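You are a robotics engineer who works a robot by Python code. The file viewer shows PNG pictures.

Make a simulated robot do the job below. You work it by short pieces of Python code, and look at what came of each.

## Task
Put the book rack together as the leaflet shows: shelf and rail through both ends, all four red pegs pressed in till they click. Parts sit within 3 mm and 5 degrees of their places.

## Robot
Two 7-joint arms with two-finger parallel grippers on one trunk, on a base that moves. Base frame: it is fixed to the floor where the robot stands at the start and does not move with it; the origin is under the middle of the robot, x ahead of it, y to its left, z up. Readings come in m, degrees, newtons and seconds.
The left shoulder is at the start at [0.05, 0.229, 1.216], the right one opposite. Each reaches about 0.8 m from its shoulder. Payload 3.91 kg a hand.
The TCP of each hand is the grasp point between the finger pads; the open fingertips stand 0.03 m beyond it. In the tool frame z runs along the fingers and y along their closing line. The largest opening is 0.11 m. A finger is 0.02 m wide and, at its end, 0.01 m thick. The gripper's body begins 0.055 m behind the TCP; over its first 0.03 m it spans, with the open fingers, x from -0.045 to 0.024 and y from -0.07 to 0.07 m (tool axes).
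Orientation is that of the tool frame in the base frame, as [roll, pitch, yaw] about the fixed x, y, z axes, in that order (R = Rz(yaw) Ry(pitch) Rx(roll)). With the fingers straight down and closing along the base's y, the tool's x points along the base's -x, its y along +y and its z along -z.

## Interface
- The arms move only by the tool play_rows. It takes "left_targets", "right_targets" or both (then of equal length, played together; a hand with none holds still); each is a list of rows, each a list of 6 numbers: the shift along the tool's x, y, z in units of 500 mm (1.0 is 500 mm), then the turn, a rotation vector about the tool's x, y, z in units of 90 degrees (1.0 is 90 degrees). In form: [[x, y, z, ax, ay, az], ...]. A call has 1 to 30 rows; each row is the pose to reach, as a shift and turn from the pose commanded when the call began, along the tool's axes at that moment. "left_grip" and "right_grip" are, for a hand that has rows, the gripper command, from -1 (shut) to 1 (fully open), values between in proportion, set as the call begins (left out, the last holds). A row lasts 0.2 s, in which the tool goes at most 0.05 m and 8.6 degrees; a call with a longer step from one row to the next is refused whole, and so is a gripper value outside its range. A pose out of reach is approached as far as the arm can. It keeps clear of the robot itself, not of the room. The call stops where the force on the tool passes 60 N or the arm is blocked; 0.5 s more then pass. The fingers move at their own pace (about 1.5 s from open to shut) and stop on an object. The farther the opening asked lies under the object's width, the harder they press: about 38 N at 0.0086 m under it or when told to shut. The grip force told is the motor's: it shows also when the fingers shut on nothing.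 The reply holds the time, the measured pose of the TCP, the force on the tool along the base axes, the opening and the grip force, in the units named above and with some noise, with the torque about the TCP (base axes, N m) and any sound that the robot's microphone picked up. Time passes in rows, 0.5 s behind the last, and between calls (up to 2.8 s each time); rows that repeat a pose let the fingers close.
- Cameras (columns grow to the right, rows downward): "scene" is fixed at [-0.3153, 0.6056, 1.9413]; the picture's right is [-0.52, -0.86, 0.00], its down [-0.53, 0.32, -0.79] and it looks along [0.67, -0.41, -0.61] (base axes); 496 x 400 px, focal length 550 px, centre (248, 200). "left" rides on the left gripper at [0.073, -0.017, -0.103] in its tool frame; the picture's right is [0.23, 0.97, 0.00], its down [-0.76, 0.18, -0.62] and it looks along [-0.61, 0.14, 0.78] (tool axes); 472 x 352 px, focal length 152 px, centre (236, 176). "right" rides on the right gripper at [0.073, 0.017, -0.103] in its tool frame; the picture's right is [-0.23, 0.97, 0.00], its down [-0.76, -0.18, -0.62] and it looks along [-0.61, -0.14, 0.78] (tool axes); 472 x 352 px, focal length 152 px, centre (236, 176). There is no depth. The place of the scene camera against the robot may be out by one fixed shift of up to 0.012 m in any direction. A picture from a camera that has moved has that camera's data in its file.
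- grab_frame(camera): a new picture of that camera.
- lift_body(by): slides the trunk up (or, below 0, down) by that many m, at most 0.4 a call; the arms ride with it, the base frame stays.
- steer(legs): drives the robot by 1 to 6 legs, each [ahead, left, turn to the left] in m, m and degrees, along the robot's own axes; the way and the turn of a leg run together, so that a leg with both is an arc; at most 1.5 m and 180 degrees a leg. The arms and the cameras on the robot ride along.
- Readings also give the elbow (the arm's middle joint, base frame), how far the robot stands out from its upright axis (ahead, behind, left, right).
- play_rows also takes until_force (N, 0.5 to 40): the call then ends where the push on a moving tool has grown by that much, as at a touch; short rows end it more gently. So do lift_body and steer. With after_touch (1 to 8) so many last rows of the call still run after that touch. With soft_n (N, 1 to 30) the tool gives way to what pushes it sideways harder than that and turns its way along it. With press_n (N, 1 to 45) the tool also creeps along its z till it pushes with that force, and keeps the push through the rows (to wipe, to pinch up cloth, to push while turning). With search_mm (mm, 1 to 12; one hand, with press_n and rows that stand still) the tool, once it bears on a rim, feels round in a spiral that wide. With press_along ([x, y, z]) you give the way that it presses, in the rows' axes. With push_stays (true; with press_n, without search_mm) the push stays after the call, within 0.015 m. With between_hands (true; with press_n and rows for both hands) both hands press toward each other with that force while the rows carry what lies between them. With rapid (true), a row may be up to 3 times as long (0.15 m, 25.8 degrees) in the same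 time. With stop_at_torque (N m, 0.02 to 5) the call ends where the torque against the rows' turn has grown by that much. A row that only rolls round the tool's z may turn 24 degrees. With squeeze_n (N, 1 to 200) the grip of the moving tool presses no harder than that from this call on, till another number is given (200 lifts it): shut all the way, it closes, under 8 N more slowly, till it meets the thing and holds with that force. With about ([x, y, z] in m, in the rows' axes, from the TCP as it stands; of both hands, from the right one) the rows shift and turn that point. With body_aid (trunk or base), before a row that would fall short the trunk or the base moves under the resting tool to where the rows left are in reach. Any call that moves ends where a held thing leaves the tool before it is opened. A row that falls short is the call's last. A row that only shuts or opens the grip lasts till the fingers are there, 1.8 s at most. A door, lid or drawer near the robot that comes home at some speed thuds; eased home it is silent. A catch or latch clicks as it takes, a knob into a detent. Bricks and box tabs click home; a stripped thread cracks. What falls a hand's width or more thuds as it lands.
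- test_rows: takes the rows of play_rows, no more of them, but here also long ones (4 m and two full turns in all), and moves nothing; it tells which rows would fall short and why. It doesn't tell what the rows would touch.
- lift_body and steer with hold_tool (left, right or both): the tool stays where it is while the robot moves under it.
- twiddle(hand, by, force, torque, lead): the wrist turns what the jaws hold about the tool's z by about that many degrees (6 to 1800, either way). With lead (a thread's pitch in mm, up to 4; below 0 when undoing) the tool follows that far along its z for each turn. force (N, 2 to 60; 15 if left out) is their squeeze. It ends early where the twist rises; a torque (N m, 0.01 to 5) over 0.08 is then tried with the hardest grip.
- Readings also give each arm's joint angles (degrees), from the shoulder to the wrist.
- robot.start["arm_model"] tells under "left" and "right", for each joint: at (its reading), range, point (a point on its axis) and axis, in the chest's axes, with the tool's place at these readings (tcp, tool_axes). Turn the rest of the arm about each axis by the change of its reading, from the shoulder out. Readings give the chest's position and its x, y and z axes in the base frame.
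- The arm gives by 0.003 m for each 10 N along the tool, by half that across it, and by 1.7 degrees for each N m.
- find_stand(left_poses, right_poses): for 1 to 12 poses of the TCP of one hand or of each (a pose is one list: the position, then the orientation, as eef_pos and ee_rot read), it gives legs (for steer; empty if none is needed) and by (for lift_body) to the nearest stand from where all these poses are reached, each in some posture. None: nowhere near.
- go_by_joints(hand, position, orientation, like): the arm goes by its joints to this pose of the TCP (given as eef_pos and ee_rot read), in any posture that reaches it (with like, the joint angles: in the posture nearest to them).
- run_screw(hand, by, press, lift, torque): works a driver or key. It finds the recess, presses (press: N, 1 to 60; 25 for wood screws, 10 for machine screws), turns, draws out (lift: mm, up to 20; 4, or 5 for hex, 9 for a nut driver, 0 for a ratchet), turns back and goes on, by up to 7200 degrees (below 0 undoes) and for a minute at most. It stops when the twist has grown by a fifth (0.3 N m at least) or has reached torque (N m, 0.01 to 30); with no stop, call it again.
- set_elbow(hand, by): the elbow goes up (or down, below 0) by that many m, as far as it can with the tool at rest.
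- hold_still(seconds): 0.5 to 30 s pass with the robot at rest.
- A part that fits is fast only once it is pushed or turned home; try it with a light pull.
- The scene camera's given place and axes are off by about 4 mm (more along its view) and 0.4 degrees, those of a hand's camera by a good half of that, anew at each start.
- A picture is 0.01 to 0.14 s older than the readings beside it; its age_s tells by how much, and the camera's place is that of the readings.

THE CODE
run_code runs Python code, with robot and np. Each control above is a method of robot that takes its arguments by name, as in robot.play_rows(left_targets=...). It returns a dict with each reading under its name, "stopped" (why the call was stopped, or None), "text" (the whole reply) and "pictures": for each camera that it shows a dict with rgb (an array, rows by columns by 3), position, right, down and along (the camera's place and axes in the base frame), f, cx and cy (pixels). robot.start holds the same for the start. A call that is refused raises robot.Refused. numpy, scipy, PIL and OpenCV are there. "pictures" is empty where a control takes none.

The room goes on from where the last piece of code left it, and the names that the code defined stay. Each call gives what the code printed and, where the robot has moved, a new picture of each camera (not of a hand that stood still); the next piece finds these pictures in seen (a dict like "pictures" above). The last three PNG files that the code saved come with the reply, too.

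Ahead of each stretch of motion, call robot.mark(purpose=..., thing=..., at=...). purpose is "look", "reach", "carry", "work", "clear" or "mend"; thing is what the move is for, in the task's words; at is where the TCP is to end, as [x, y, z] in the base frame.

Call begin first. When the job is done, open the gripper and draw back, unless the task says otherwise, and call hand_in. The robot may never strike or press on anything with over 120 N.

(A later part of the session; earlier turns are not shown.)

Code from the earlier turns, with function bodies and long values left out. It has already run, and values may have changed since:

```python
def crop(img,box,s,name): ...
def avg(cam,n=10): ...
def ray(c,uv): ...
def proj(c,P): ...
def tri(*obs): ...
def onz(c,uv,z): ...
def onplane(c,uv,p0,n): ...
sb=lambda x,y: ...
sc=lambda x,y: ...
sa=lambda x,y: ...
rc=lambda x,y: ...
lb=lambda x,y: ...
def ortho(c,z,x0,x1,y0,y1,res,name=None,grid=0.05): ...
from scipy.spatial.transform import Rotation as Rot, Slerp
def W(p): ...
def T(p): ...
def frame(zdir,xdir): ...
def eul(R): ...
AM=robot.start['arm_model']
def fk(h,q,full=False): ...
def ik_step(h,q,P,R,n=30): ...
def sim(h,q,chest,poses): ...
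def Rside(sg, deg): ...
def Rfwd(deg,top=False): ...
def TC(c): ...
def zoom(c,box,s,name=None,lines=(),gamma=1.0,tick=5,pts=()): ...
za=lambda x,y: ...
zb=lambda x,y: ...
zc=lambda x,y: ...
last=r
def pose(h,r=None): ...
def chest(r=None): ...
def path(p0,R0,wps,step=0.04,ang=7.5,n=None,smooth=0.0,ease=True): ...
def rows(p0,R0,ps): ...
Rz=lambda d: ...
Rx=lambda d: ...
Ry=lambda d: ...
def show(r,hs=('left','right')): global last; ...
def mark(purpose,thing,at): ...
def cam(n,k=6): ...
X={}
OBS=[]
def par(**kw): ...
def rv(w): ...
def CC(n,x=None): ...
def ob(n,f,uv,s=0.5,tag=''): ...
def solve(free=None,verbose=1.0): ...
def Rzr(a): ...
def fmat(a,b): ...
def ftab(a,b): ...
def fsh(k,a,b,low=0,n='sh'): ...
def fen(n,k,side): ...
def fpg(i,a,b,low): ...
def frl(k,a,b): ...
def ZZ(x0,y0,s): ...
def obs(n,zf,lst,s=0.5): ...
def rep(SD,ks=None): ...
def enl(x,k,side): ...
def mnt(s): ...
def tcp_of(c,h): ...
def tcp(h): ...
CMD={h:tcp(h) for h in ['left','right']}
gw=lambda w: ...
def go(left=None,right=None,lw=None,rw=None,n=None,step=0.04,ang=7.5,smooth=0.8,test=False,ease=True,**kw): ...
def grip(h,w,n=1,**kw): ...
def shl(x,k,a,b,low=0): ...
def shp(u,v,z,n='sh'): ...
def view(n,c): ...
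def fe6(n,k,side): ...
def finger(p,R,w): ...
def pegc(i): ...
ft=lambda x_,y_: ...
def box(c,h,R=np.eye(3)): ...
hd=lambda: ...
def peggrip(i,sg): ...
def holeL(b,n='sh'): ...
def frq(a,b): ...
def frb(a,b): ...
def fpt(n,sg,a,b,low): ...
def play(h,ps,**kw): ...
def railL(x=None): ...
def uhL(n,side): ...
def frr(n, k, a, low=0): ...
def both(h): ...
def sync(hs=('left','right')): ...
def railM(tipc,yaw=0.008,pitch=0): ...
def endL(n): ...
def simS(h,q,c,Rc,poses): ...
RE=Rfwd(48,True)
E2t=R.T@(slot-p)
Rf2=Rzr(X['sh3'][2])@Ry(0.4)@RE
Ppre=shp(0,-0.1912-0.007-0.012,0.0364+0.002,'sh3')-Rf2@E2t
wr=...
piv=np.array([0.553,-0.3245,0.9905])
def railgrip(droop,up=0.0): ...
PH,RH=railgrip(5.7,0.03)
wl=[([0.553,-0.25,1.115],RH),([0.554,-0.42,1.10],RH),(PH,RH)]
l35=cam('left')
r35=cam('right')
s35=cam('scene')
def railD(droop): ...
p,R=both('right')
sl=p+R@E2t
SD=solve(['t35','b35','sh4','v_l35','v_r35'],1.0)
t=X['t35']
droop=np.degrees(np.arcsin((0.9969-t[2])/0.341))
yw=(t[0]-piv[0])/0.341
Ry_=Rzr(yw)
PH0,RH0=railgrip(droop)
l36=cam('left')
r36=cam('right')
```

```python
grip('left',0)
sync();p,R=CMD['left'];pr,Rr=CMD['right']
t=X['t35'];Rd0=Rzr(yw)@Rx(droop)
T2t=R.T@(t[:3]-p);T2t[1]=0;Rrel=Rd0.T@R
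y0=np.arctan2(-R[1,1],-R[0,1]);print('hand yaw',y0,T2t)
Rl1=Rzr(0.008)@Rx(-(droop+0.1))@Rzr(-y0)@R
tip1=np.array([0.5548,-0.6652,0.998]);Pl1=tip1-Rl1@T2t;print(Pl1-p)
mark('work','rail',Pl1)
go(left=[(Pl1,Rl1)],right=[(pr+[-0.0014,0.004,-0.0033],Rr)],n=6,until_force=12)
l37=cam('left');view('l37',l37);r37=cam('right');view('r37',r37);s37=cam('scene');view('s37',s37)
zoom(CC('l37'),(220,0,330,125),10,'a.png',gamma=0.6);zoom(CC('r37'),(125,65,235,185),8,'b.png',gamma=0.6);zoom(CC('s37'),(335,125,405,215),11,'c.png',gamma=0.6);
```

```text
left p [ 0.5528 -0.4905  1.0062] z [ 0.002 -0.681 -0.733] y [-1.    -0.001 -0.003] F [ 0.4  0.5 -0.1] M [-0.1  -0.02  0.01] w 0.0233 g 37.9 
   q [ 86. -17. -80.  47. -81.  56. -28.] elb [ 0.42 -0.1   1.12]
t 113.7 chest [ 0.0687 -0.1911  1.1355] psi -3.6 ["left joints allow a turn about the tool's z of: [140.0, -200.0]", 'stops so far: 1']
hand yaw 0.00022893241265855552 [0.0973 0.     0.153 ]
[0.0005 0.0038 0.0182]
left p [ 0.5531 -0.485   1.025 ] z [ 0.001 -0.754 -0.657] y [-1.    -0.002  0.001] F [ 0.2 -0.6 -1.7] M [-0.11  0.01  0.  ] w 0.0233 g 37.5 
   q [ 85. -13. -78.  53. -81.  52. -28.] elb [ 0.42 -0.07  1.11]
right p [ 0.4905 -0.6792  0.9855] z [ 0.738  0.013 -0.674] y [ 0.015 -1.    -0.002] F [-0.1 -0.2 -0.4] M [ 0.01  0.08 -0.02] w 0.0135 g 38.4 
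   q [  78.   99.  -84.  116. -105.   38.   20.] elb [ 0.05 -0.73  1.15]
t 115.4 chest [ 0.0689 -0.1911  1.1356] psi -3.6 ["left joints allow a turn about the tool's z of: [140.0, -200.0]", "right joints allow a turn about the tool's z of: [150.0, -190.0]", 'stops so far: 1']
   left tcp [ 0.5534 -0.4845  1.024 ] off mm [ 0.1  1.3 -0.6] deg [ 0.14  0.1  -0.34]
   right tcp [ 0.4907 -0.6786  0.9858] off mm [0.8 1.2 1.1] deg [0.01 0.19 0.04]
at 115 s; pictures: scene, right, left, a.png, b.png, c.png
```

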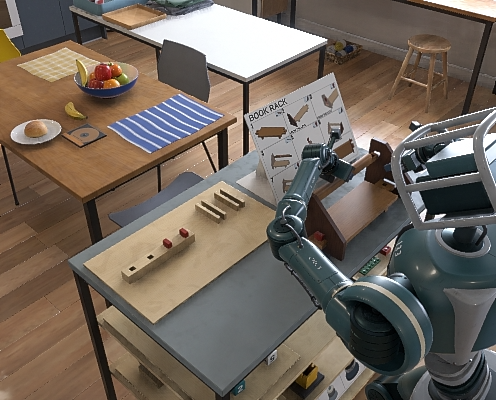

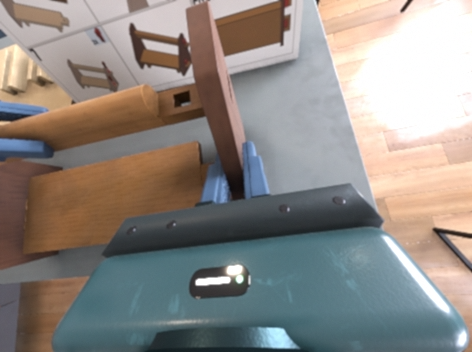

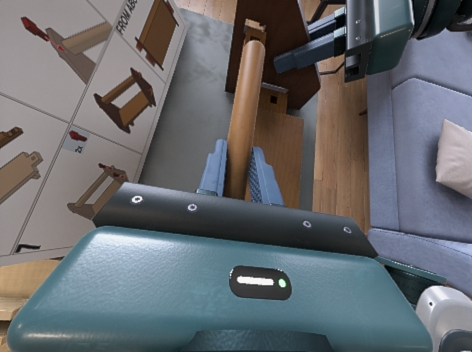

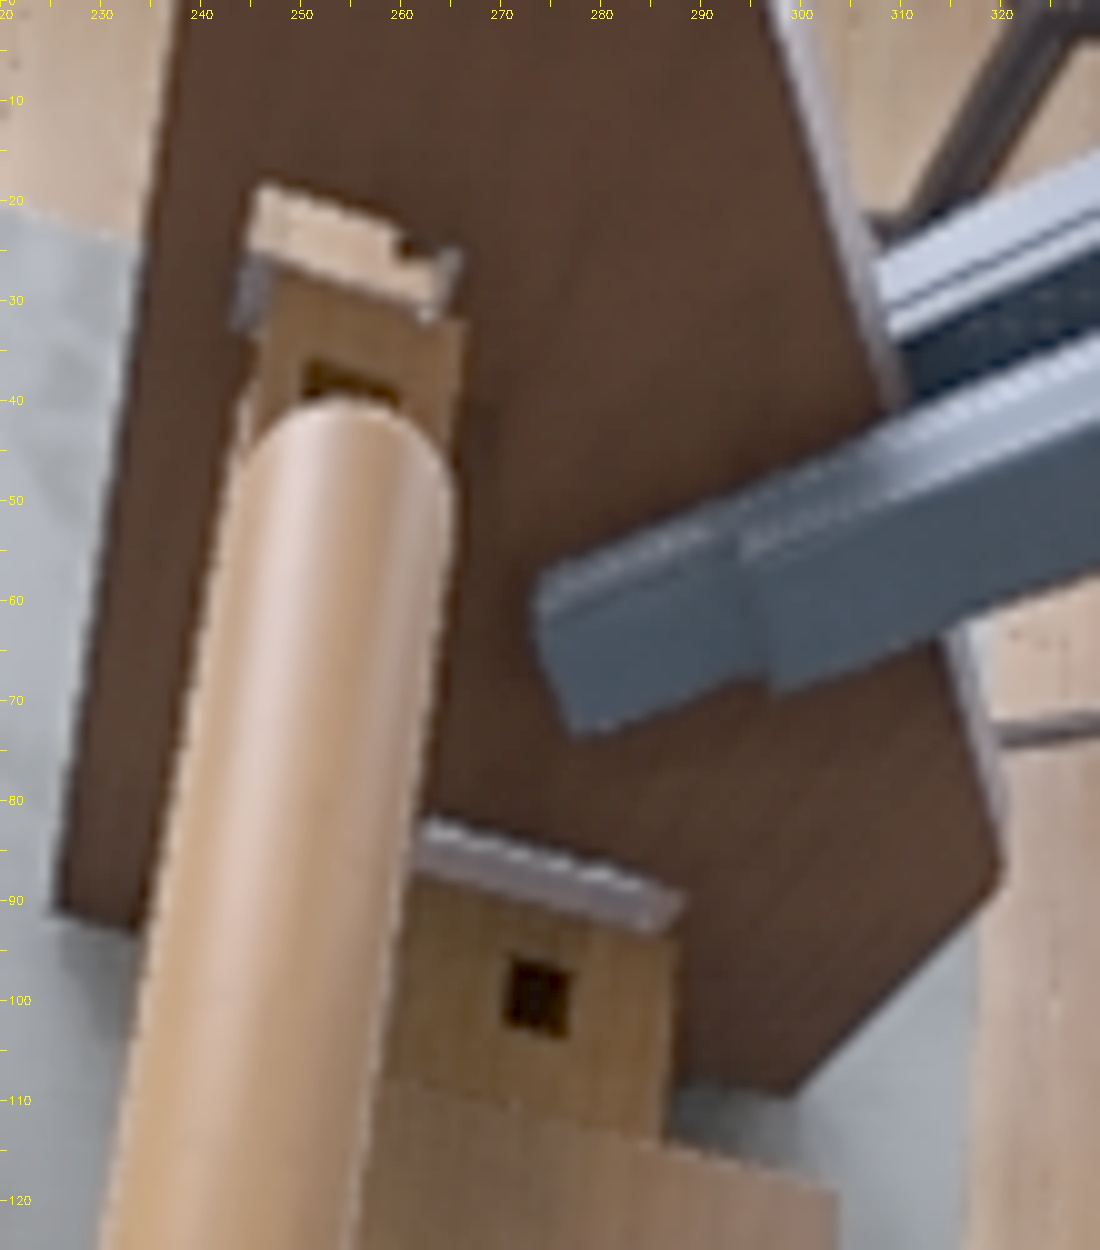

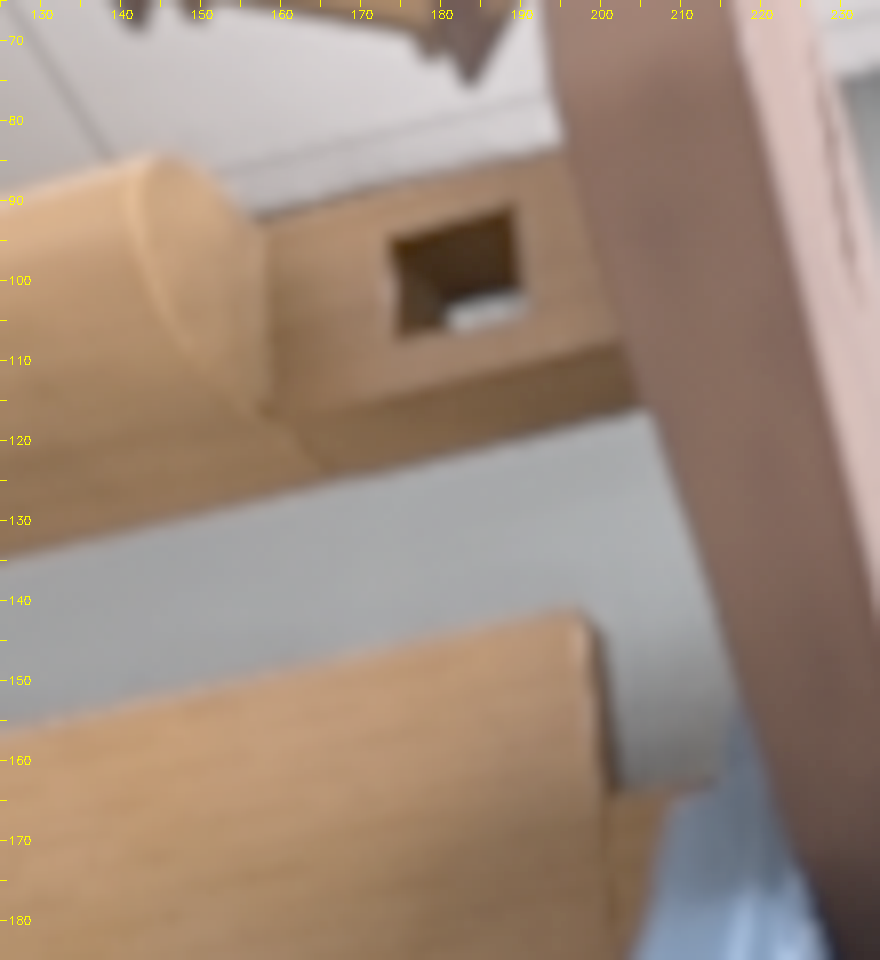

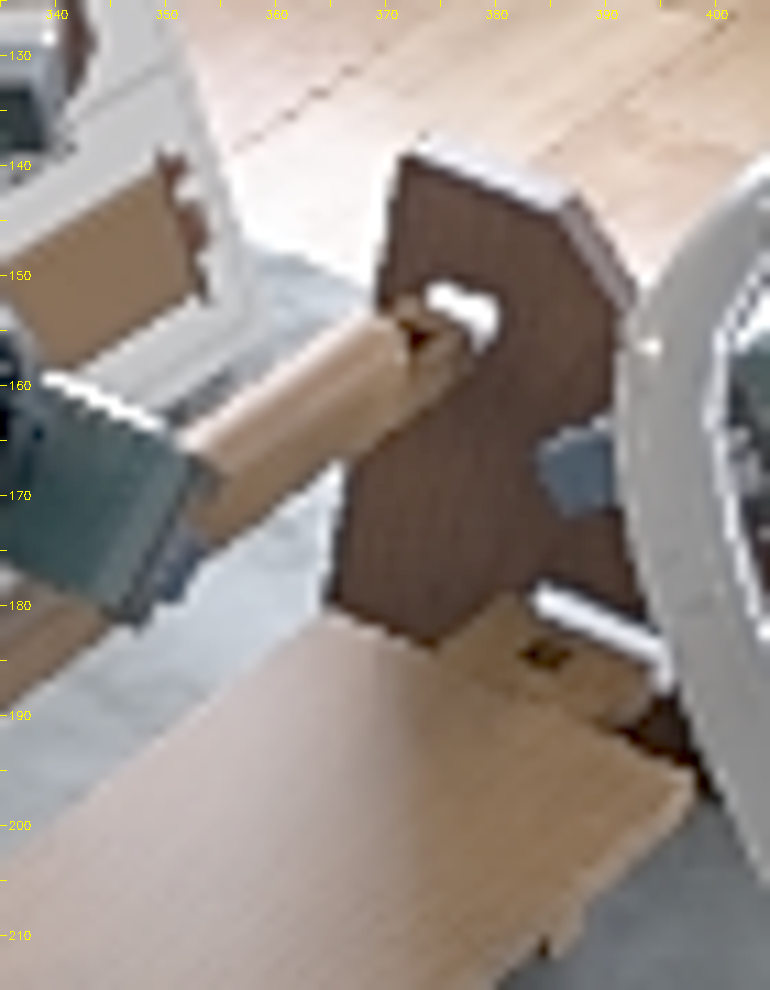

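```python
p,R=both('right');sl=p+R@E2t;pl,Rl=both('left');tt=pl+Rl@T2t;print(sl,tt)
par(sh5=(X['sh4'],[.0007,.0007,.003]),t37=(np.r_[tt,0,0,0.004],[.002,.002,.003,.006,.008,.006]),b37=(np.r_[sl,0,0.002,0.011],[.002,.0008,.002,.004,.006,.004]))
obs('l37',ZZ(220,0,10),[(frr('t37','t',1),(272,262)),(frr('t37','t',-1),(470,324)),(frr('t37','q',(1,1)),(303,355)),(frr('t37','q',(-1,1)),(404,385)),
 (fe6('b37',('u',1,1),1),(257,178)),(fe6('b37',('u',-1,1),1),(467,249)),(fe6('b37',('u',1,-1),1),(229,328)),
 (fe6('b37',('s',-1,1),1),(688,894)),(fe6('b37','rb',1),(52,910)),(fe6('b37','fb',1),(792,1102)),
 (fsh('t',-1,-1,0,'sh5'),(682,942)),(fsh('q',(1,1),-1,0,'sh5'),(508,953)),(fsh('q',(-1,1),-1,0,'sh5'),(576,968)),(fsh('q',(-1,-1),-1,0,'sh5'),(567,1042)),(fsh('q',(1,-1),-1,0,'sh5'),(500,1026)),(fsh('c',-1,-1,0,'sh5'),(840,1191)),(fsh('r',-1,-1,0,'sh5'),(665,1145))],0.35)
obs('r37',ZZ(125,65,8),[(frr('t37','q',(1,-1)),(385,238)),(frr('t37','q',(-1,-1)),(396,342)),(frr('t37','q',(1,1)),(515,204)),(frr('t37','q',(-1,1)),(528,313)),(frr('t37','r',1),(262,222)),(fsh('c',1,-1,0,'sh5'),(596,603)),(fsh('r',1,-1,0,'sh5'),(610,798))],0.5)
obs('s37',ZZ(335,125,11),[(fe6('b37',('u',-1,1),1),(502,303)),(fe6('b37',('u',-1,-1),1),(488,357)),(fsh('h',0,-1,0,'sh5'),(546,654)),(frr('t37','q',(0,0)),(413,336))],0.5)
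obs('r37',ZZ(130,0,5),[],0.5)
SD=solve(['t37','b37','sh5','v_l37','v_r37'],9);rep(SD,['t37','b37','sh5','v_l37','v_r37'])
for n,f,uv,s,t in OBS[-28:]: print(n,t,(proj(CC(n),f(X))-uv).round(1),end='; ')
print()
print('slot',fe6('b37',('s',0,0),1)(X),'tenon',shp(0,-0.1912,X['shd'][5]-X['shd'][6]/2,'sh5'))
print('hole',fe6('b37',('u',0,0),1)(X),'rail',X['t37'][:3]);print('corners',fe6('b37','fb',1)(X),fe6('b37','rb',1)(X),X['zt'])
```

```text
[ 0.4955 -0.6786  0.9164] [ 0.5536 -0.6641  0.9974]
t37 [ 0.5537 -0.6634  0.9983  0.      0.0018  0.0031] +- [0.0004 0.0004 0.0003 0.0056 0.0072 0.0054]
b37 [ 0.4952 -0.6791  0.9173  0.      0.0009  0.0102] +- [0.0005 0.0006 0.0006 0.0036 0.0032 0.0035]
sh5 [ 0.4927 -0.474   0.007 ] +- [0.0005 0.0004 0.0025]
v_l37 [ 0.0004 -0.0001  0.0002  0.      0.0005  0.0003] +- [0.0004 0.0004 0.0004 0.0012 0.0013 0.0014]
v_r37 [ 0.0002  0.     -0.0001 -0.0003  0.0002 -0.0001] +- [0.0004 0.0004 0.0005 0.0014 0.0014 0.0015]
l37 (272, 262) [ 0.  -0.1]; l37 (470, 324) [-0.5  0. ]; l37 (303, 355) [0.4 0. ]; l37 (404, 385) [0.3 0.2]; l37 (257, 178) [0.4 0.4]; l37 (467, 249) [-0.4  0. ]; l37 (229, 328) [ 0.4 -0.6]; l37 (688, 894) [-0.4 -0.1]; l37 (52, 910) [-0.2  0.2]; l37 (792, 1102) [0.5 0. ]; l37 (682, 942) [-0.2 -0.3]; l37 (508, 953) [ 0.1 -0. ]; l37 (576, 968) [-0.1  0.2]; l37 (567, 1042) [0.  0.1]; l37 (500, 1026) [ 0.1 -0.1]; l37 (840, 1191) [ 0.2 -0.2]; l37 (665, 1145) [-0.4 -0.2]; r37 (385, 238) [ 0.4 -0.1]; r37 (396, 342) [0.1 0.1]; r37 (515, 204) [ 0.2 -0.1]; r37 (528, 313) [-0.1 -0.4]; r37 (262, 222) [-0.3  0.1]; r37 (596, 603) [-0.4  0.3]; r37 (610, 798) [0.4 0.3]; s37 (502, 303) [-0.9  0.3]; s37 (488, 357) [-0.4 -0.6]; s37 (546, 654) [0.2 0.2]; s37 (413, 336) [-0.6  0.1]; 
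slot [ 0.4952 -0.6723  0.9173] tenon [ 0.494  -0.6652  0.9157]
hole [ 0.5562 -0.6717  0.9988] rail [ 0.5537 -0.6634  0.9983]
corners [ 0.42   -0.6731  0.881 ] [ 0.5811 -0.6715  0.8808] 0.8795825782028361
at 115 s; pictures: none, as the robot has not moved
```

```python
sync();p,R=CMD['left'];pr,Rr=CMD['right']
ax=Rzr(0.008)@[0,1,0]
mark('work','second end',pr+0.048*ax)
go(left=[(p+[0.0007,0,-0.0001],Rz(0.22)@R)],right=[(pr+[-0.0012,0.005,-0.0008],Rr)],n=3,until_force=5)
l38=cam('left');view('l38',l38);r38=cam('right');view('r38',r38)
zoom(CC('l38'),(220,0,330,125),10,'a.png',gamma=0.6);zoom(CC('r38'),(125,65,235,185),8,'b.png',gamma=0.6);
```

```text
left p [ 0.5527 -0.4844  1.0249] z [ 0.001 -0.756 -0.655] y [-1.    -0.002  0.001] F [-0.1  0.1 -2.1] M [-0.21 -0.04  0.  ] w 0.0233 g 37.2 
   q [ 85. -13. -78.  53. -81.  52. -28.] elb [ 0.42 -0.07  1.11]
right p [ 0.4873 -0.6756  0.9852] z [ 0.738  0.009 -0.674] y [ 0.013 -1.     0.001] F [ 0.4 -1.6  3.5] M [-0.09  0.23  0.08] w 0.0135 g 38.4 
   q [  78.  100.  -83.  117. -107.   38.   22.] elb [ 0.05 -0.73  1.15]
t 116.3 chest [ 0.0686 -0.191   1.1356] psi -3.6 ["left joints allow a turn about the tool's z of: [140.0, -200.0]", "right joints allow a turn about the tool's z of: [150.0, -190.0]", 'stops so far: 1']
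   left tcp [ 0.5523 -0.4852  1.0247] off mm [-1.7 -0.4  0.3] deg [-0.15  0.   -0.23]
   right tcp [ 0.4894 -0.6751  0.9841] off mm [-0.  -1.3 -0.7] deg [-0.27 -0.01 -0.03]
at 116 s; pictures: scene, right, a.png, b.png
```

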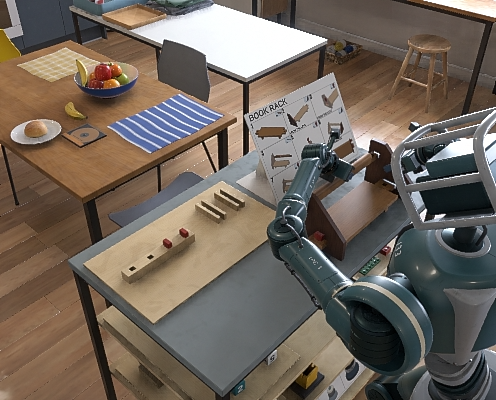

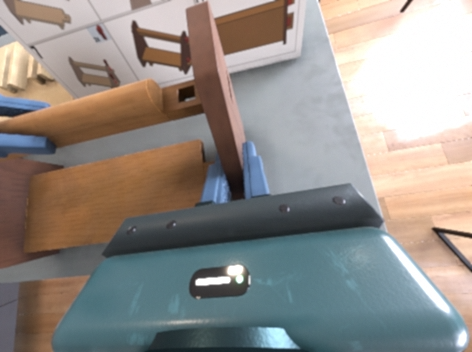

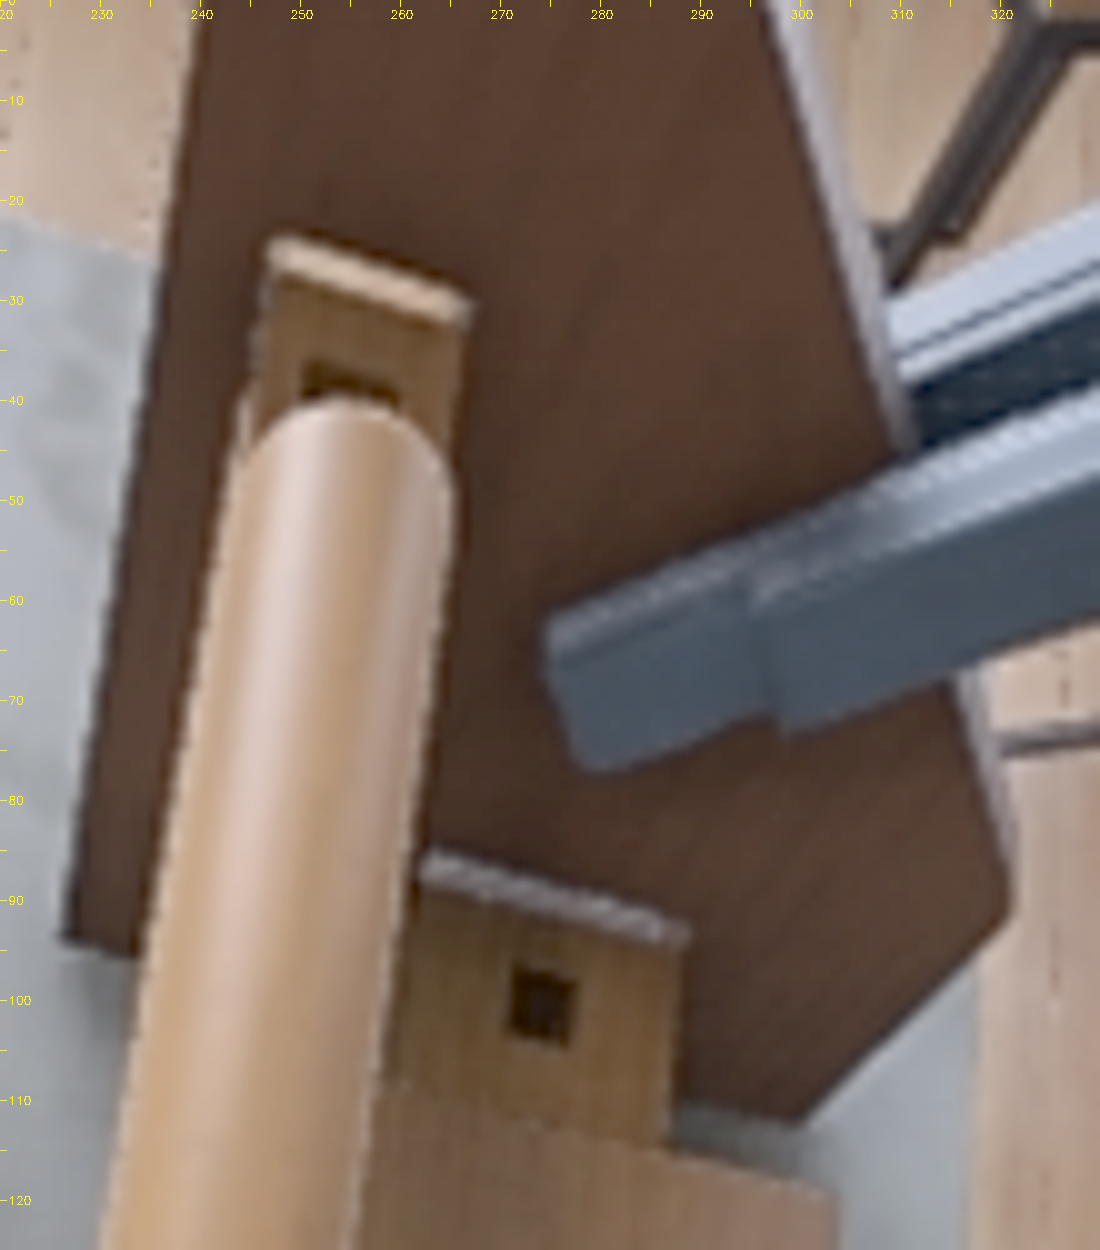

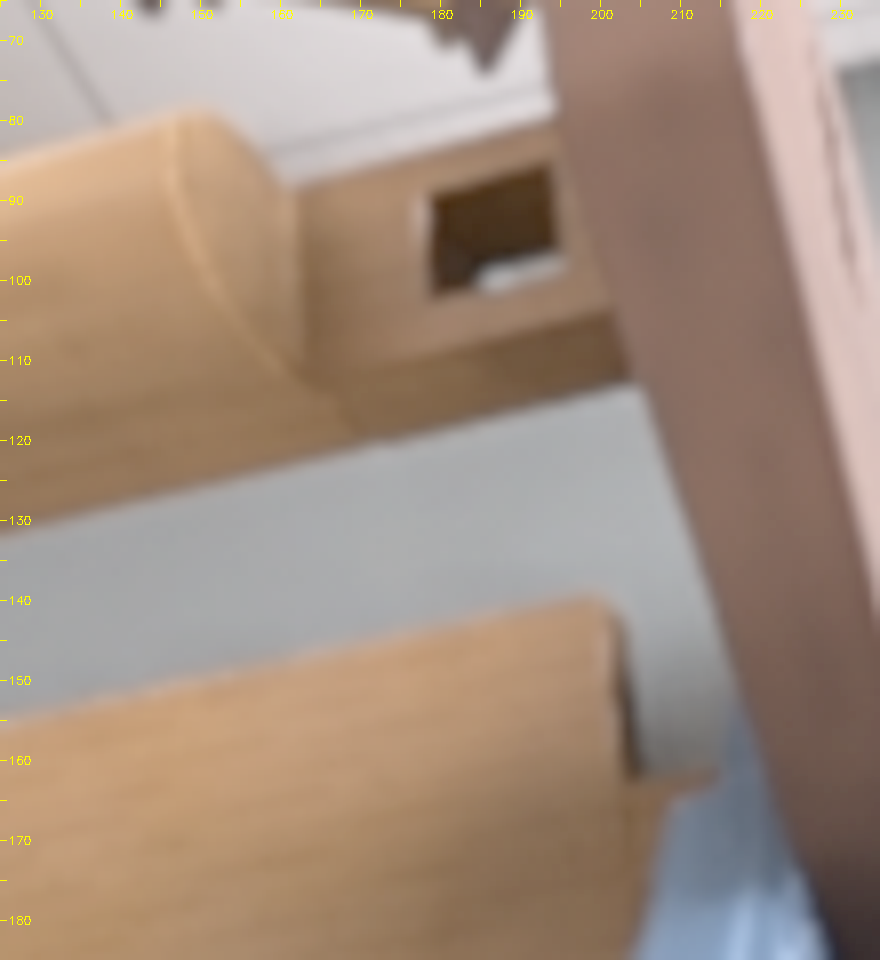

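```python
p,R=both('right');sl=p+R@E2t
par(t38=(X['t37'],[.001,.0004,.001,.003,.004,.003]),b38=(np.r_[sl[:2],0.9164,0,0.001,0.010],[.002,.0008,.0006,.004,.004,.004]))
obs('l38',ZZ(220,0,10),[(frr('t38','t',1),(274,263)),(frr('t38','t',-1),(468,325)),(frr('t38','q',(1,1)),(303,355)),(frr('t38','q',(-1,1)),(404,385)),
 (fe6('b38',('u',1,1),1),(270,228)),(fe6('b38',('u',-1,1),1),(479,297)),
 (fe6('b38',('s',-1,1),1),(694,925)),(fe6('b38','rb',1),(61,938)),(fe6('b38','fb',1),(799,1128)),
 (fsh('t',-1,-1,0,'sh5'),(686,948)),(fsh('q',(1,1),-1,0,'sh5'),(513,961)),(fsh('q',(-1,1),-1,0,'sh5'),(580,976)),(fsh('q',(-1,-1),-1,0,'sh5'),(571,1050)),(fsh('q',(1,-1),-1,0,'sh5'),(505,1035)),(fsh('r',-1,-1,0,'sh5'),(668,1151))],0.35)
obs('r38',ZZ(125,65,8),[(frr('t38','q',(1,-1)),(424,198)),(frr('t38','q',(-1,-1)),(431,302)),(frr('t38','q',(1,1)),(553,160)),(frr('t38','r',1),(296,189)),(fsh('c',1,-1,0,'sh5'),(622,588)),(fsh('r',1,-1,0,'sh5'),(631,785))],0.5)
SD=solve(['t38','b38','sh5','v_l38','v_r38'],9);rep(SD,['t38','b38','sh5'])
print('slot',fe6('b38',('s',0,0),1)(X),'tenon',shp(0,-0.1912,X['shd'][5]-X['shd'][6]/2,'sh5'))
print('hole',fe6('b38',('u',0,0),1)(X),'rail',X['t38'][:3])
```

```text
t38 [ 0.5543 -0.6639  0.9987 -0.0006  0.0028  0.0032] +- [0.0003 0.0003 0.0003 0.003  0.0039 0.0029]
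b38 [ 0.4934 -0.6755  0.9164 -0.0005 -0.0004  0.0093] +- [0.0004 0.0005 0.0004 0.0034 0.0028 0.0034]
sh5 [ 0.4927 -0.474   0.0059] +- [0.0004 0.0002 0.0023]
slot [ 0.4933 -0.6687  0.9164] tenon [ 0.4938 -0.6652  0.9157]
hole [ 0.5542 -0.6681  0.998 ] rail [ 0.5543 -0.6639  0.9987]
at 116 s; pictures: none, as the robot has not moved
```

```python
p,R=CMD['left'];pr,Rr=CMD['right']
go(left=[(p+[0,0,-0.0004],R)],right=[(pr+[0.0003,0.0015,0.001],Rr)],n=1)
pr,Rr=CMD['right']
play('right',[(pr+d*ax,Rr) for d in [.0012,.0025,.004,.006,.008,.010]],until_force=5);show(last,('left',))
l39=cam('left');view('l39',l39);r39=cam('right');view('r39',r39)
zoom(CC('l39'),(220,0,330,125),10,'a.png',gamma=0.6);
```

```text
left p [ 0.553  -0.4847  1.0244] z [ 0.003 -0.754 -0.657] y [-1.    -0.006  0.002] F [-1.  -0.6 -2.6] M [-0.12 -0.01  0.06] w 0.0233 g 38.3 
   q [ 85. -13. -78.  52. -81.  52. -28.] elb [ 0.42 -0.07  1.11]
right p [ 0.4879 -0.673   0.9858] z [ 0.738  0.011 -0.674] y [ 0.013 -1.    -0.002] F [-0.4  0.2 -0.4] M [0.02 0.12 0.02] w 0.0135 g 38.4 
   q [  78.  100.  -83.  117. -107.   38.   22.] elb [ 0.05 -0.73  1.15]
t 116.9 chest [ 0.0688 -0.1912  1.1355] psi -3.6 ["left joints allow a turn about the tool's z of: [140.0, -200.0]", "right joints allow a turn about the tool's z of: [150.0, -190.0]", 'stops so far: 1']
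   left tcp [ 0.5553 -0.4843  1.0245] off mm [1.3 0.4 0.5] deg [ 0.03  0.05 -0.08]
   right tcp [ 0.489  -0.6733  0.9859] off mm [-0.7 -0.9  0.1] deg [-0.   -0.06 -0.06]
right p [ 0.4889 -0.6629  0.9856] z [ 0.737  0.01  -0.676] y [ 0.011 -1.    -0.002] F [ 0.1  0.9 -3.1] M [-0.    0.09 -0.02] w 0.0135 g 38.2 
   q [  78.   99.  -83.  119. -109.   39.   25.] elb [ 0.06 -0.73  1.14]
t 118.5 chest [ 0.0688 -0.1912  1.1356] psi -3.6 ["right joints allow a turn about the tool's z of: [140.0, -200.0]", 'stops so far: 1']
   tcp [ 0.4897 -0.6621  0.9848] off mm [ 0.1  0.3 -1. ] deg [ 0.06 -0.08 -0.15]
left p [ 0.5531 -0.4846  1.0248] z [-0.    -0.754 -0.657] y [-1.    -0.     0.001] F [ 1.1  0.5 -1.2] M [-0.18 -0.04  0.01] w 0.0233 g 38.3 
   q [ 85. -13. -78.  52. -81.  52. -28.] elb [ 0.42 -0.07  1.11]
t 118.5 chest [ 0.0688 -0.1912  1.1356] psi -3.6 ["right joints allow a turn about the tool's z of: [140.0, -200.0]", 'stops so far: 1']
at 119 s; pictures: scene, right, a.png
```

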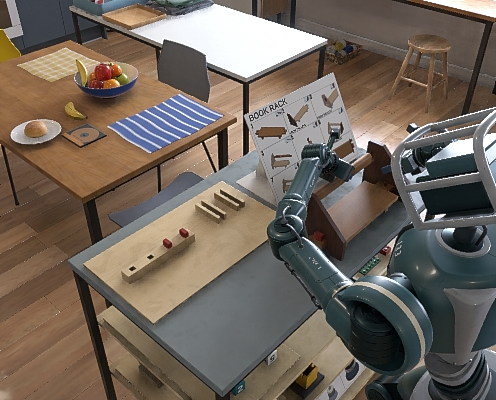

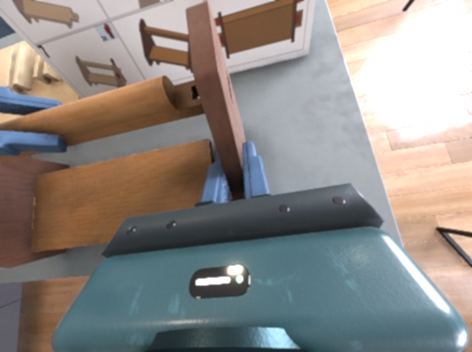

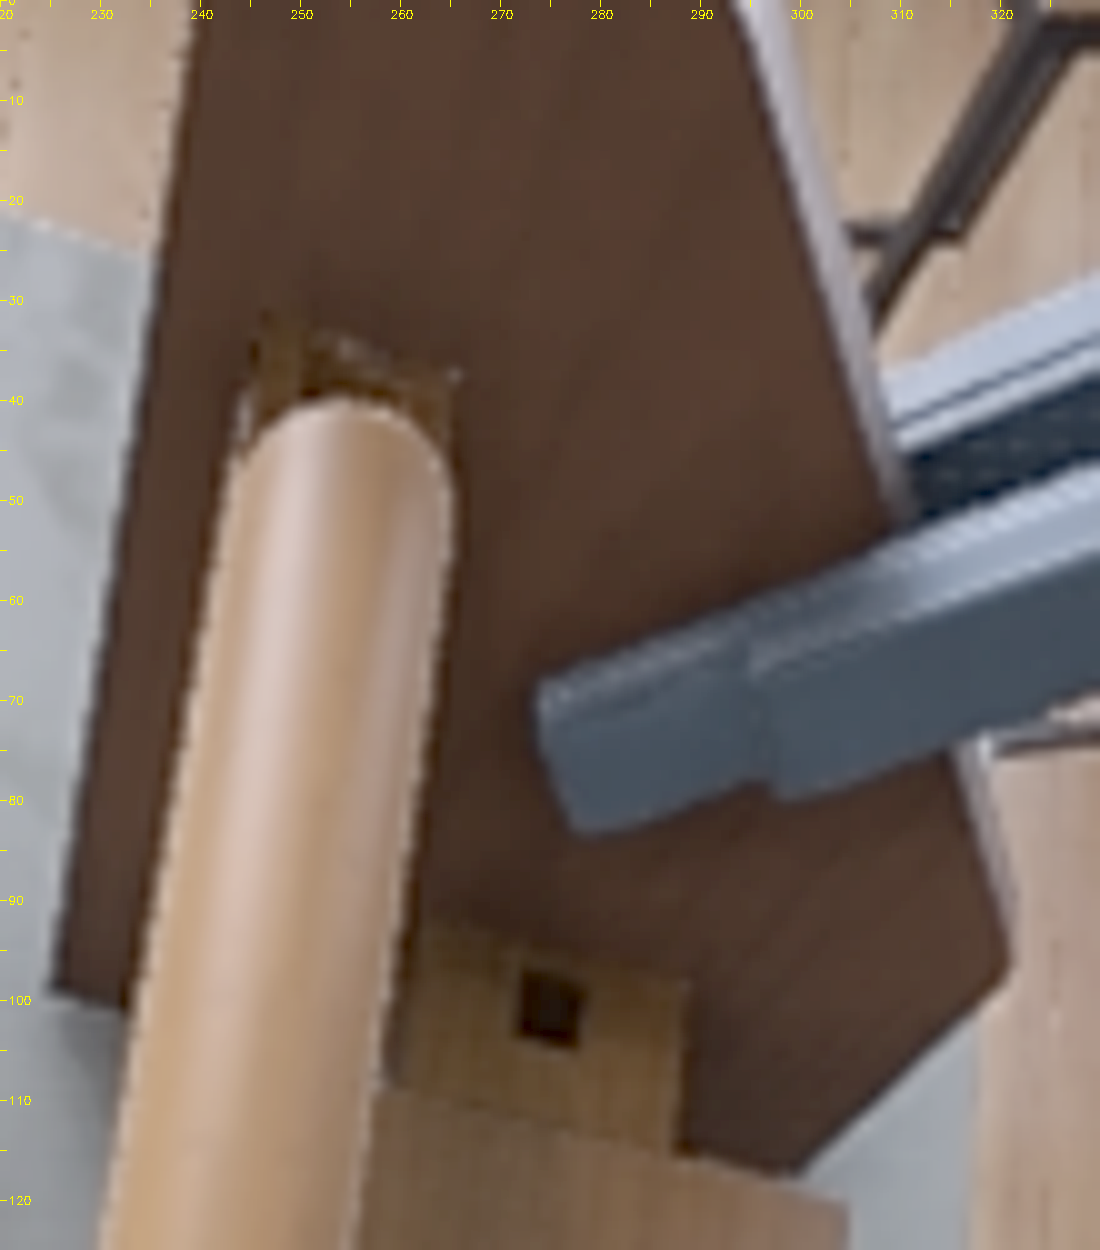

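```python
pr,Rr=CMD['right']
play('right',[(pr+d*ax+[0,0,-0.0002],Rr) for d in [.004,.009,.014,.019,.024,.028,.0305,.0325,.0345]],until_force=7);show(last,('left',))
l40=cam('left');view('l40',l40);r40=cam('right');view('r40',r40);s40=cam('scene');view('s40',s40)
zoom(CC('l40'),(215,15,335,150),8,'a.png',gamma=0.6);zoom(CC('r40'),(170,40,310,205),7,'b.png',gamma=0.6);
```

```text
right p [ 0.4892 -0.6304  0.985 ] z [ 0.738  0.006 -0.674] y [ 0.006 -1.    -0.002] F [ 0.7 -3.  -1.7] M [ 0.03  0.1  -0.2 ] w 0.0135 g 38.4 
   q [  77.   97.  -83.  124. -117.   42.   36.] elb [ 0.06 -0.73  1.14]
t 120.6 chest [ 0.0688 -0.1912  1.1355] psi -3.6 ["right joints allow a turn about the tool's z of: [130.0, -210.0]", 'stops so far: 1']
   tcp [ 0.4886 -0.6304  0.9852] off mm [-0.7 -2.5 -0.4] deg [ 0.02 -0.07 -0.51]
left p [ 0.554  -0.4837  1.0243] z [ 0.007 -0.751 -0.66 ] y [-1.    -0.009  0.   ] F [ 0.   3.7 -0.3] M [-0.23 -0.01 -0.12] w 0.0233 g 37.8 
   q [ 85. -13. -78.  53. -81.  52. -27.] elb [ 0.43 -0.07  1.11]
t 120.6 chest [ 0.0688 -0.1912  1.1355] psi -3.6 ["right joints allow a turn about the tool's z of: [130.0, -210.0]", 'stops so far: 1']
at 121 s; pictures: scene, right, a.png, b.png
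```

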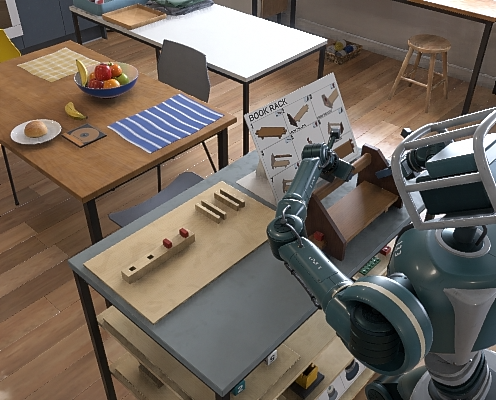

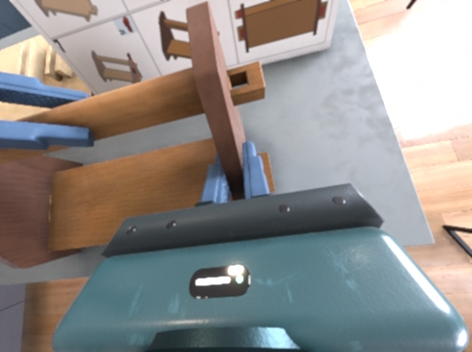

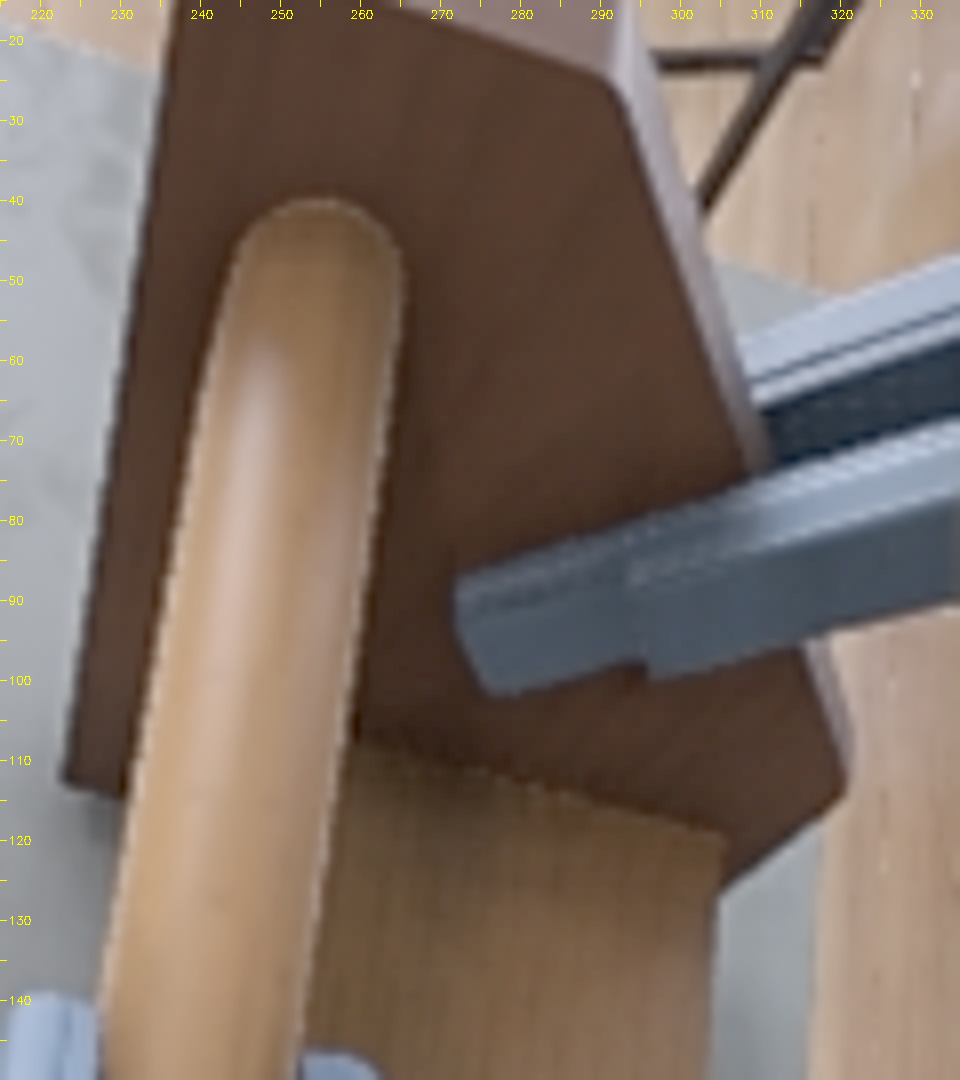

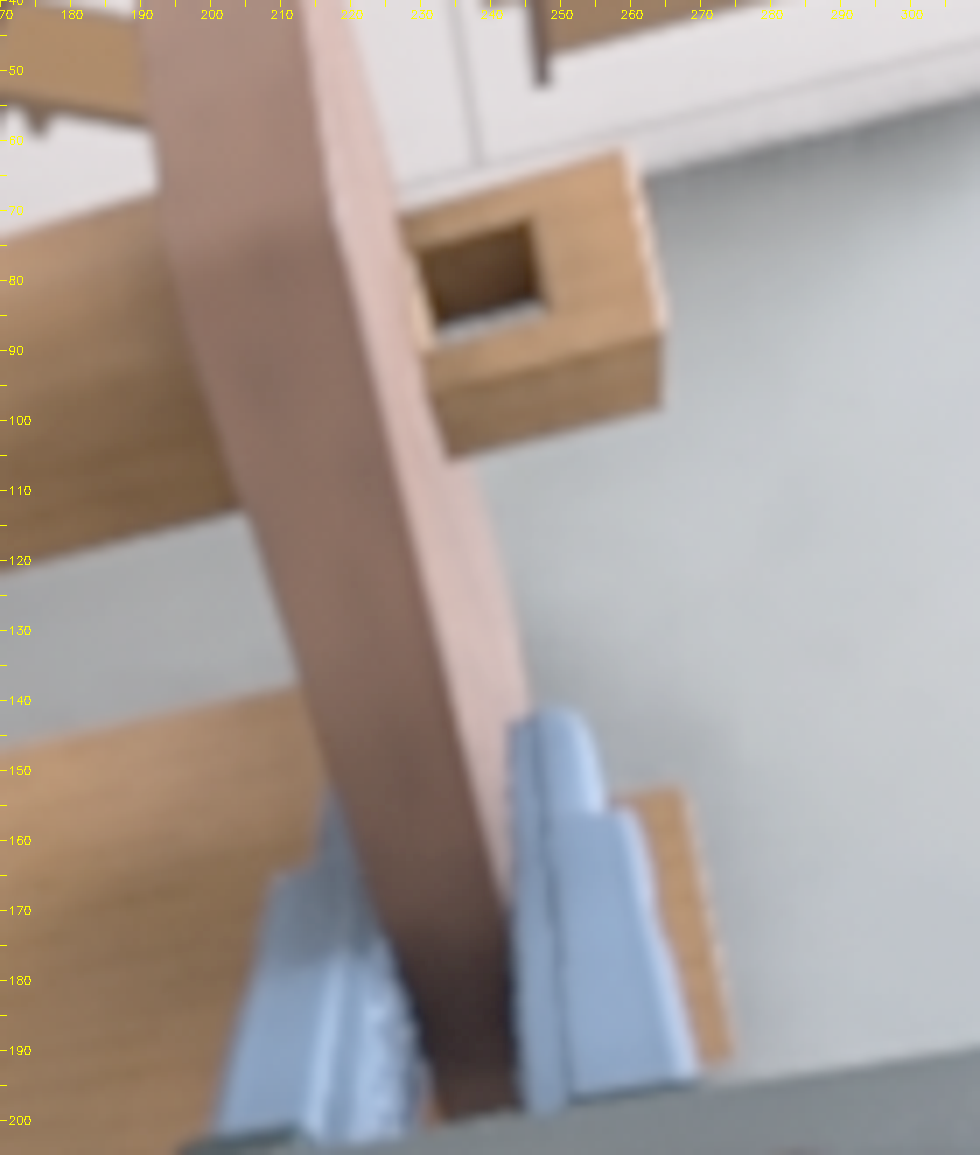

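```python
p,R=both('right');sl=p+R@E2t
par(sh6=(X['sh5'],[.001,.001,.004]),t40=(X['t38'],[.001,.001,.001,.003,.004,.003]),b40=(np.r_[sl[:2],0.9164,0,0.001,0.003],[.001,.0006,.0006,.003,.004,.003]))
obs('r40',ZZ(170,40,7),[(frr('t40','t',1),(632,142)),(frr('t40','t',-1),(671,326)),(frr('t40','t',-1,1),(665,411)),(frr('t40','q',(1,1)),(533,216)),(frr('t40','q',(-1,1)),(552,305)),(fsh('t',1,-1,0,'sh6'),(685,783)),(fsh('t',-1,-1,0,'sh6'),(738,1058))],0.5)
obs('l40',ZZ(215,15,8),[(fe6('b40','rb',1),(58,782)),(fsh('c',-1,-1,0,'sh6'),(727,834))],0.5)
SD=solve(['t40','b40','sh6','v_l40','v_r40'],9);rep(SD,['t40','b40','sh6'])
print('shelf shoulder',shp(0,-0.15,0.036,'sh6'),'end inner',fe6('b40',('s',0,0),1)(X),'rail shoulder',X['t40'][1]+0.0412,fe6('b40',('u',0,0),1)(X))
cp,cR=chest();cRR=np.array([0.068,-0.39,1.1356]);RRs=Rz(55);RQ=Rside(-1,60)
Paft=np.array([0.67,-0.13,1.13]);Pup=cp+cR@RRs.T@(Paft-cRR);Rup=cR@RRs.T@RQ;print(Pup)
pr,Rr=CMD['right']
wr=[(pr+[-0.015,-0.002,0.105],Rr),(Pup,Rup)]
q=simS('right',last['right_joint angles'],cp,cR,[(str(i),*w) for i,w in enumerate(wr)])
seq=[('peg',peggrip(3,-1),RQ),('up',[0.72,-0.1,1.10],RQ),('mid',[0.62,-0.4,1.11],RQ),('over',[0.51,-0.71,1.10],RQ),('in',[0.494,-0.671,0.948],RQ),('over',[0.51,-0.71,1.10],RQ),('mid',[0.62,-0.4,1.11],RQ),('up',[0.72,-0.1,1.10],RQ),('peg',peggrip(2,-1),RQ),('up',[0.72,-0.1,1.10],RQ),('mid',[0.62,-0.4,1.11],RQ),('over',[0.555,-0.69,1.10],RQ),('in',[0.555,-0.671,1.03],RQ)]
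simS('right',q,cRR,RRs,seq);
```

```text
t40 [ 0.5547 -0.6641  0.9988 -0.0002  0.0037  0.0029] +- [0.0007 0.0004 0.0008 0.003  0.004  0.0029]
b40 [ 0.4938 -0.6301  0.9164  0.      0.0011  0.0031] +- [0.0007 0.0005 0.0006 0.003  0.0039 0.003 ]
sh6 [ 0.4921 -0.4732  0.0045] +- [0.0007 0.0005 0.0033]
shelf shoulder [ 0.4928 -0.6232  0.9156] end inner [ 0.4938 -0.6234  0.9164] rail shoulder -0.6229257090816734 [ 0.5548 -0.6232  0.9978]
[ 0.6043 -0.5697  1.1297]
right 0 [ 86.  98. -69. 124. -99.  60.  26.] err 0.0001 elbow [ 0.06 -0.73  1.14] wrist [ 0.334 -0.632  1.219]
right 1 [ 85.  75. -68.  96. -73.  49. -17.] err 0.0002 elbow [ 0.18 -0.72  1.13] wrist [ 0.464 -0.655  1.225]
right peg [ 65.  56. -66.  58. -54.  43. -60.] err 0.0002 elbow [ 0.59 -0.48  1.06] wrist [ 0.779 -0.251  1.037]
right up [ 84.  67. -70.  81. -69.  48. -29.] err 0.0001 elbow [ 0.59 -0.53  1.13] wrist [ 0.72  -0.265  1.195]
right mid [ 88. 126. -76. 117. -39.  58. -52.] err 0.0000 elbow [ 0.41 -0.77  1.15] wrist [ 0.62  -0.565  1.205]
right over [111. 147. -67.  91. -41. 115. -68.] err 0.0539 elbow [ 0.3  -0.78  1.05] wrist [ 0.546 -0.845  1.212]
right in [133. 147. -81. 106. -61. 115. -76.] err 0.1644 elbow [ 0.33 -0.74  0.97] wrist [ 0.573 -0.756  1.145]
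right over [111. 147. -67.  91. -41. 115. -68.] err 0.1589 elbow [ 0.3  -0.78  1.05] wrist [ 0.546 -0.845  1.212]
right mid [128. 124. -94. 117. -59.  76. -36.] err 0.0446 elbow [ 0.44 -0.73  1.04] wrist [ 0.62  -0.565  1.205]
right up [ 114.   67. -113.   81.  -48.   38.  -39.] err 0.0000 elbow [ 0.59 -0.53  1.19] wrist [ 0.72  -0.265  1.195]
right peg [ 82.  46. -98.  43. -27.  39. -72.] err 0.0002 elbow [ 0.59 -0.41  1.1 ] wrist [ 0.779 -0.191  1.037]
right up [ 115.   67. -114.   81.  -47.   38.  -39.] err 0.0002 elbow [ 0.59 -0.53  1.19] wrist [ 0.72  -0.265  1.195]
right mid [130. 124. -95. 117. -60.  77. -35.] err 0.0000 elbow [ 0.44 -0.73  1.03] wrist [ 0.62  -0.565  1.205]
right over [112. 146. -69.  88. -44. 115. -67.] err 0.0002 elbow [ 0.3  -0.78  1.05] wrist [ 0.555 -0.855  1.195]
right in [126. 147. -77.  94. -55. 115. -69.] err 0.0282 elbow [ 0.32 -0.75  0.99] wrist [ 0.572 -0.821  1.14 ]
at 121 s; pictures: none, as the robot has not moved
```

```python
lim=np.array(AM['right']['range'],float)
def ik_el(h,q0,P,R,ez,c,Rc):
    P=Rc.T@(np.array(P)-c);R=Rc.T@R;q=np.array(q0,float)
    for i in range(40):
        p,r,pts,axs=fk(h,q,True)
        e=np.r_[P-p,0.3*Rot.from_matrix(R@r.T).as_rotvec(),0.3*(ez-c[2]-pts[3][2])]
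        if np.linalg.norm(e)<3e-4:break
        Je=np.r_[np.cross(axs[:3],pts[3]-pts[:3])[:,2],0,0,0,0]
        J=np.vstack([np.cross(axs,p-pts).T,0.3*axs.T,0.3*Je])
        dq=np.degrees(np.linalg.solve(J.T@J+2e-4*np.eye(7),J.T@e));q+=dq*min(1,15/np.abs(dq).max())
    return q,np.linalg.norm(e)
for th in [60,50]:
  Rq=Rside(-1,th)
  for psi,vs in [(35,-0.42),(40,-0.45),(45,-0.48),(50,-0.50),(55,-0.52),(65,-0.53)]:
    Rc=Rz(psi);o=Rc@[0.05,-0.229,0];c=np.array([0.075,vs-o[1]+(0.02 if th==50 else 0),1.1356])
    tipP=pegc(2)+[0,0,0.0025];w=tipP-0.2193*Rq[:,2]
    out=[]
    for ez in [1.14,1.22]:
        q,e=ik_el('right',[70,140,-80,90,-20,100,-80],np.array([0.493,-0.645,0.933])-0.0293*Rq[:,2],Rq,ez,c,Rc);out.append((q.round().astype(int).tolist(),round(e,4)))
    print(th,psi,c[:2].round(3),'peg reach %.3f'%np.linalg.norm(w-c-o),out)
```

```text
60 35 [ 0.075 -0.261] peg reach 0.587 [([87, 132, -108, 81, -29, 95, -115], np.float64(0.0)), ([57, 126, -108, 81, -6, 89, -135], np.float64(0.0001))]
60 40 [ 0.075 -0.307] peg reach 0.588 [([87, 141, -107, 90, -30, 90, -112], np.float64(0.0)), ([64, 135, -111, 90, -10, 84, -130], np.float64(0.0002))]
60 45 [ 0.075 -0.353] peg reach 0.591 [([88, 150, -108, 99, -31, 86, -109], np.float64(0.0002)), ([67, 143, -112, 99, -13, 79, -127], np.float64(0.0001))]
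60 50 [ 0.075 -0.391] peg reach 0.593 [([88, 157, -108, 104, -32, 83, -108], np.float64(0.0)), ([69, 150, -114, 104, -15, 76, -125], np.float64(0.0))]
60 55 [ 0.075 -0.43 ] peg reach 0.596 [([88, 164, -108, 109, -33, 80, -106], np.float64(0.0)), ([71, 157, -116, 109, -17, 72, -123], np.float64(0.0003))]
60 65 [ 0.075 -0.479] peg reach 0.592 [([88, 176, -109, 113, -34, 79, -105], np.float64(0.0001)), ([72, 169, -119, 113, -18, 71, -122], np.float64(0.0))]
50 35 [ 0.075 -0.241] peg reach 0.583 [([88, 134, -102, 83, -39, 94, -111], np.float64(0.0001)), ([61, 130, -103, 83, -19, 85, -127], np.float64(0.0001))]
50 40 [ 0.075 -0.287] peg reach 0.584 [([88, 143, -102, 92, -40, 90, -107], np.float64(0.0001)), ([66, 139, -105, 92, -22, 81, -122], np.float64(0.0003))]
50 45 [ 0.075 -0.333] peg reach 0.588 [([88, 151, -102, 101, -41, 86, -103], np.float64(0.0001)), ([69, 147, -107, 101, -25, 77, -118], np.float64(0.0001))]
50 50 [ 0.075 -0.371] peg reach 0.589 [([88, 159, -102, 106, -42, 84, -101], np.float64(0.0001)), ([71, 154, -108, 106, -26, 74, -116], np.float64(0.0001))]
50 55 [ 0.075 -0.41 ] peg reach 0.593 [([88, 166, -102, 111, -42, 81, -99], np.float64(0.0)), ([72, 161, -110, 111, -28, 72, -114], np.float64(0.0001))]
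50 65 [ 0.075 -0.459] peg reach 0.588 [([88, 178, -103, 115, -43, 81, -98], np.float64(0.0001)), ([73, 173, -113, 115, -29, 71, -113], np.float64(0.0003))]
at 121 s; pictures: none, as the robot has not moved
```

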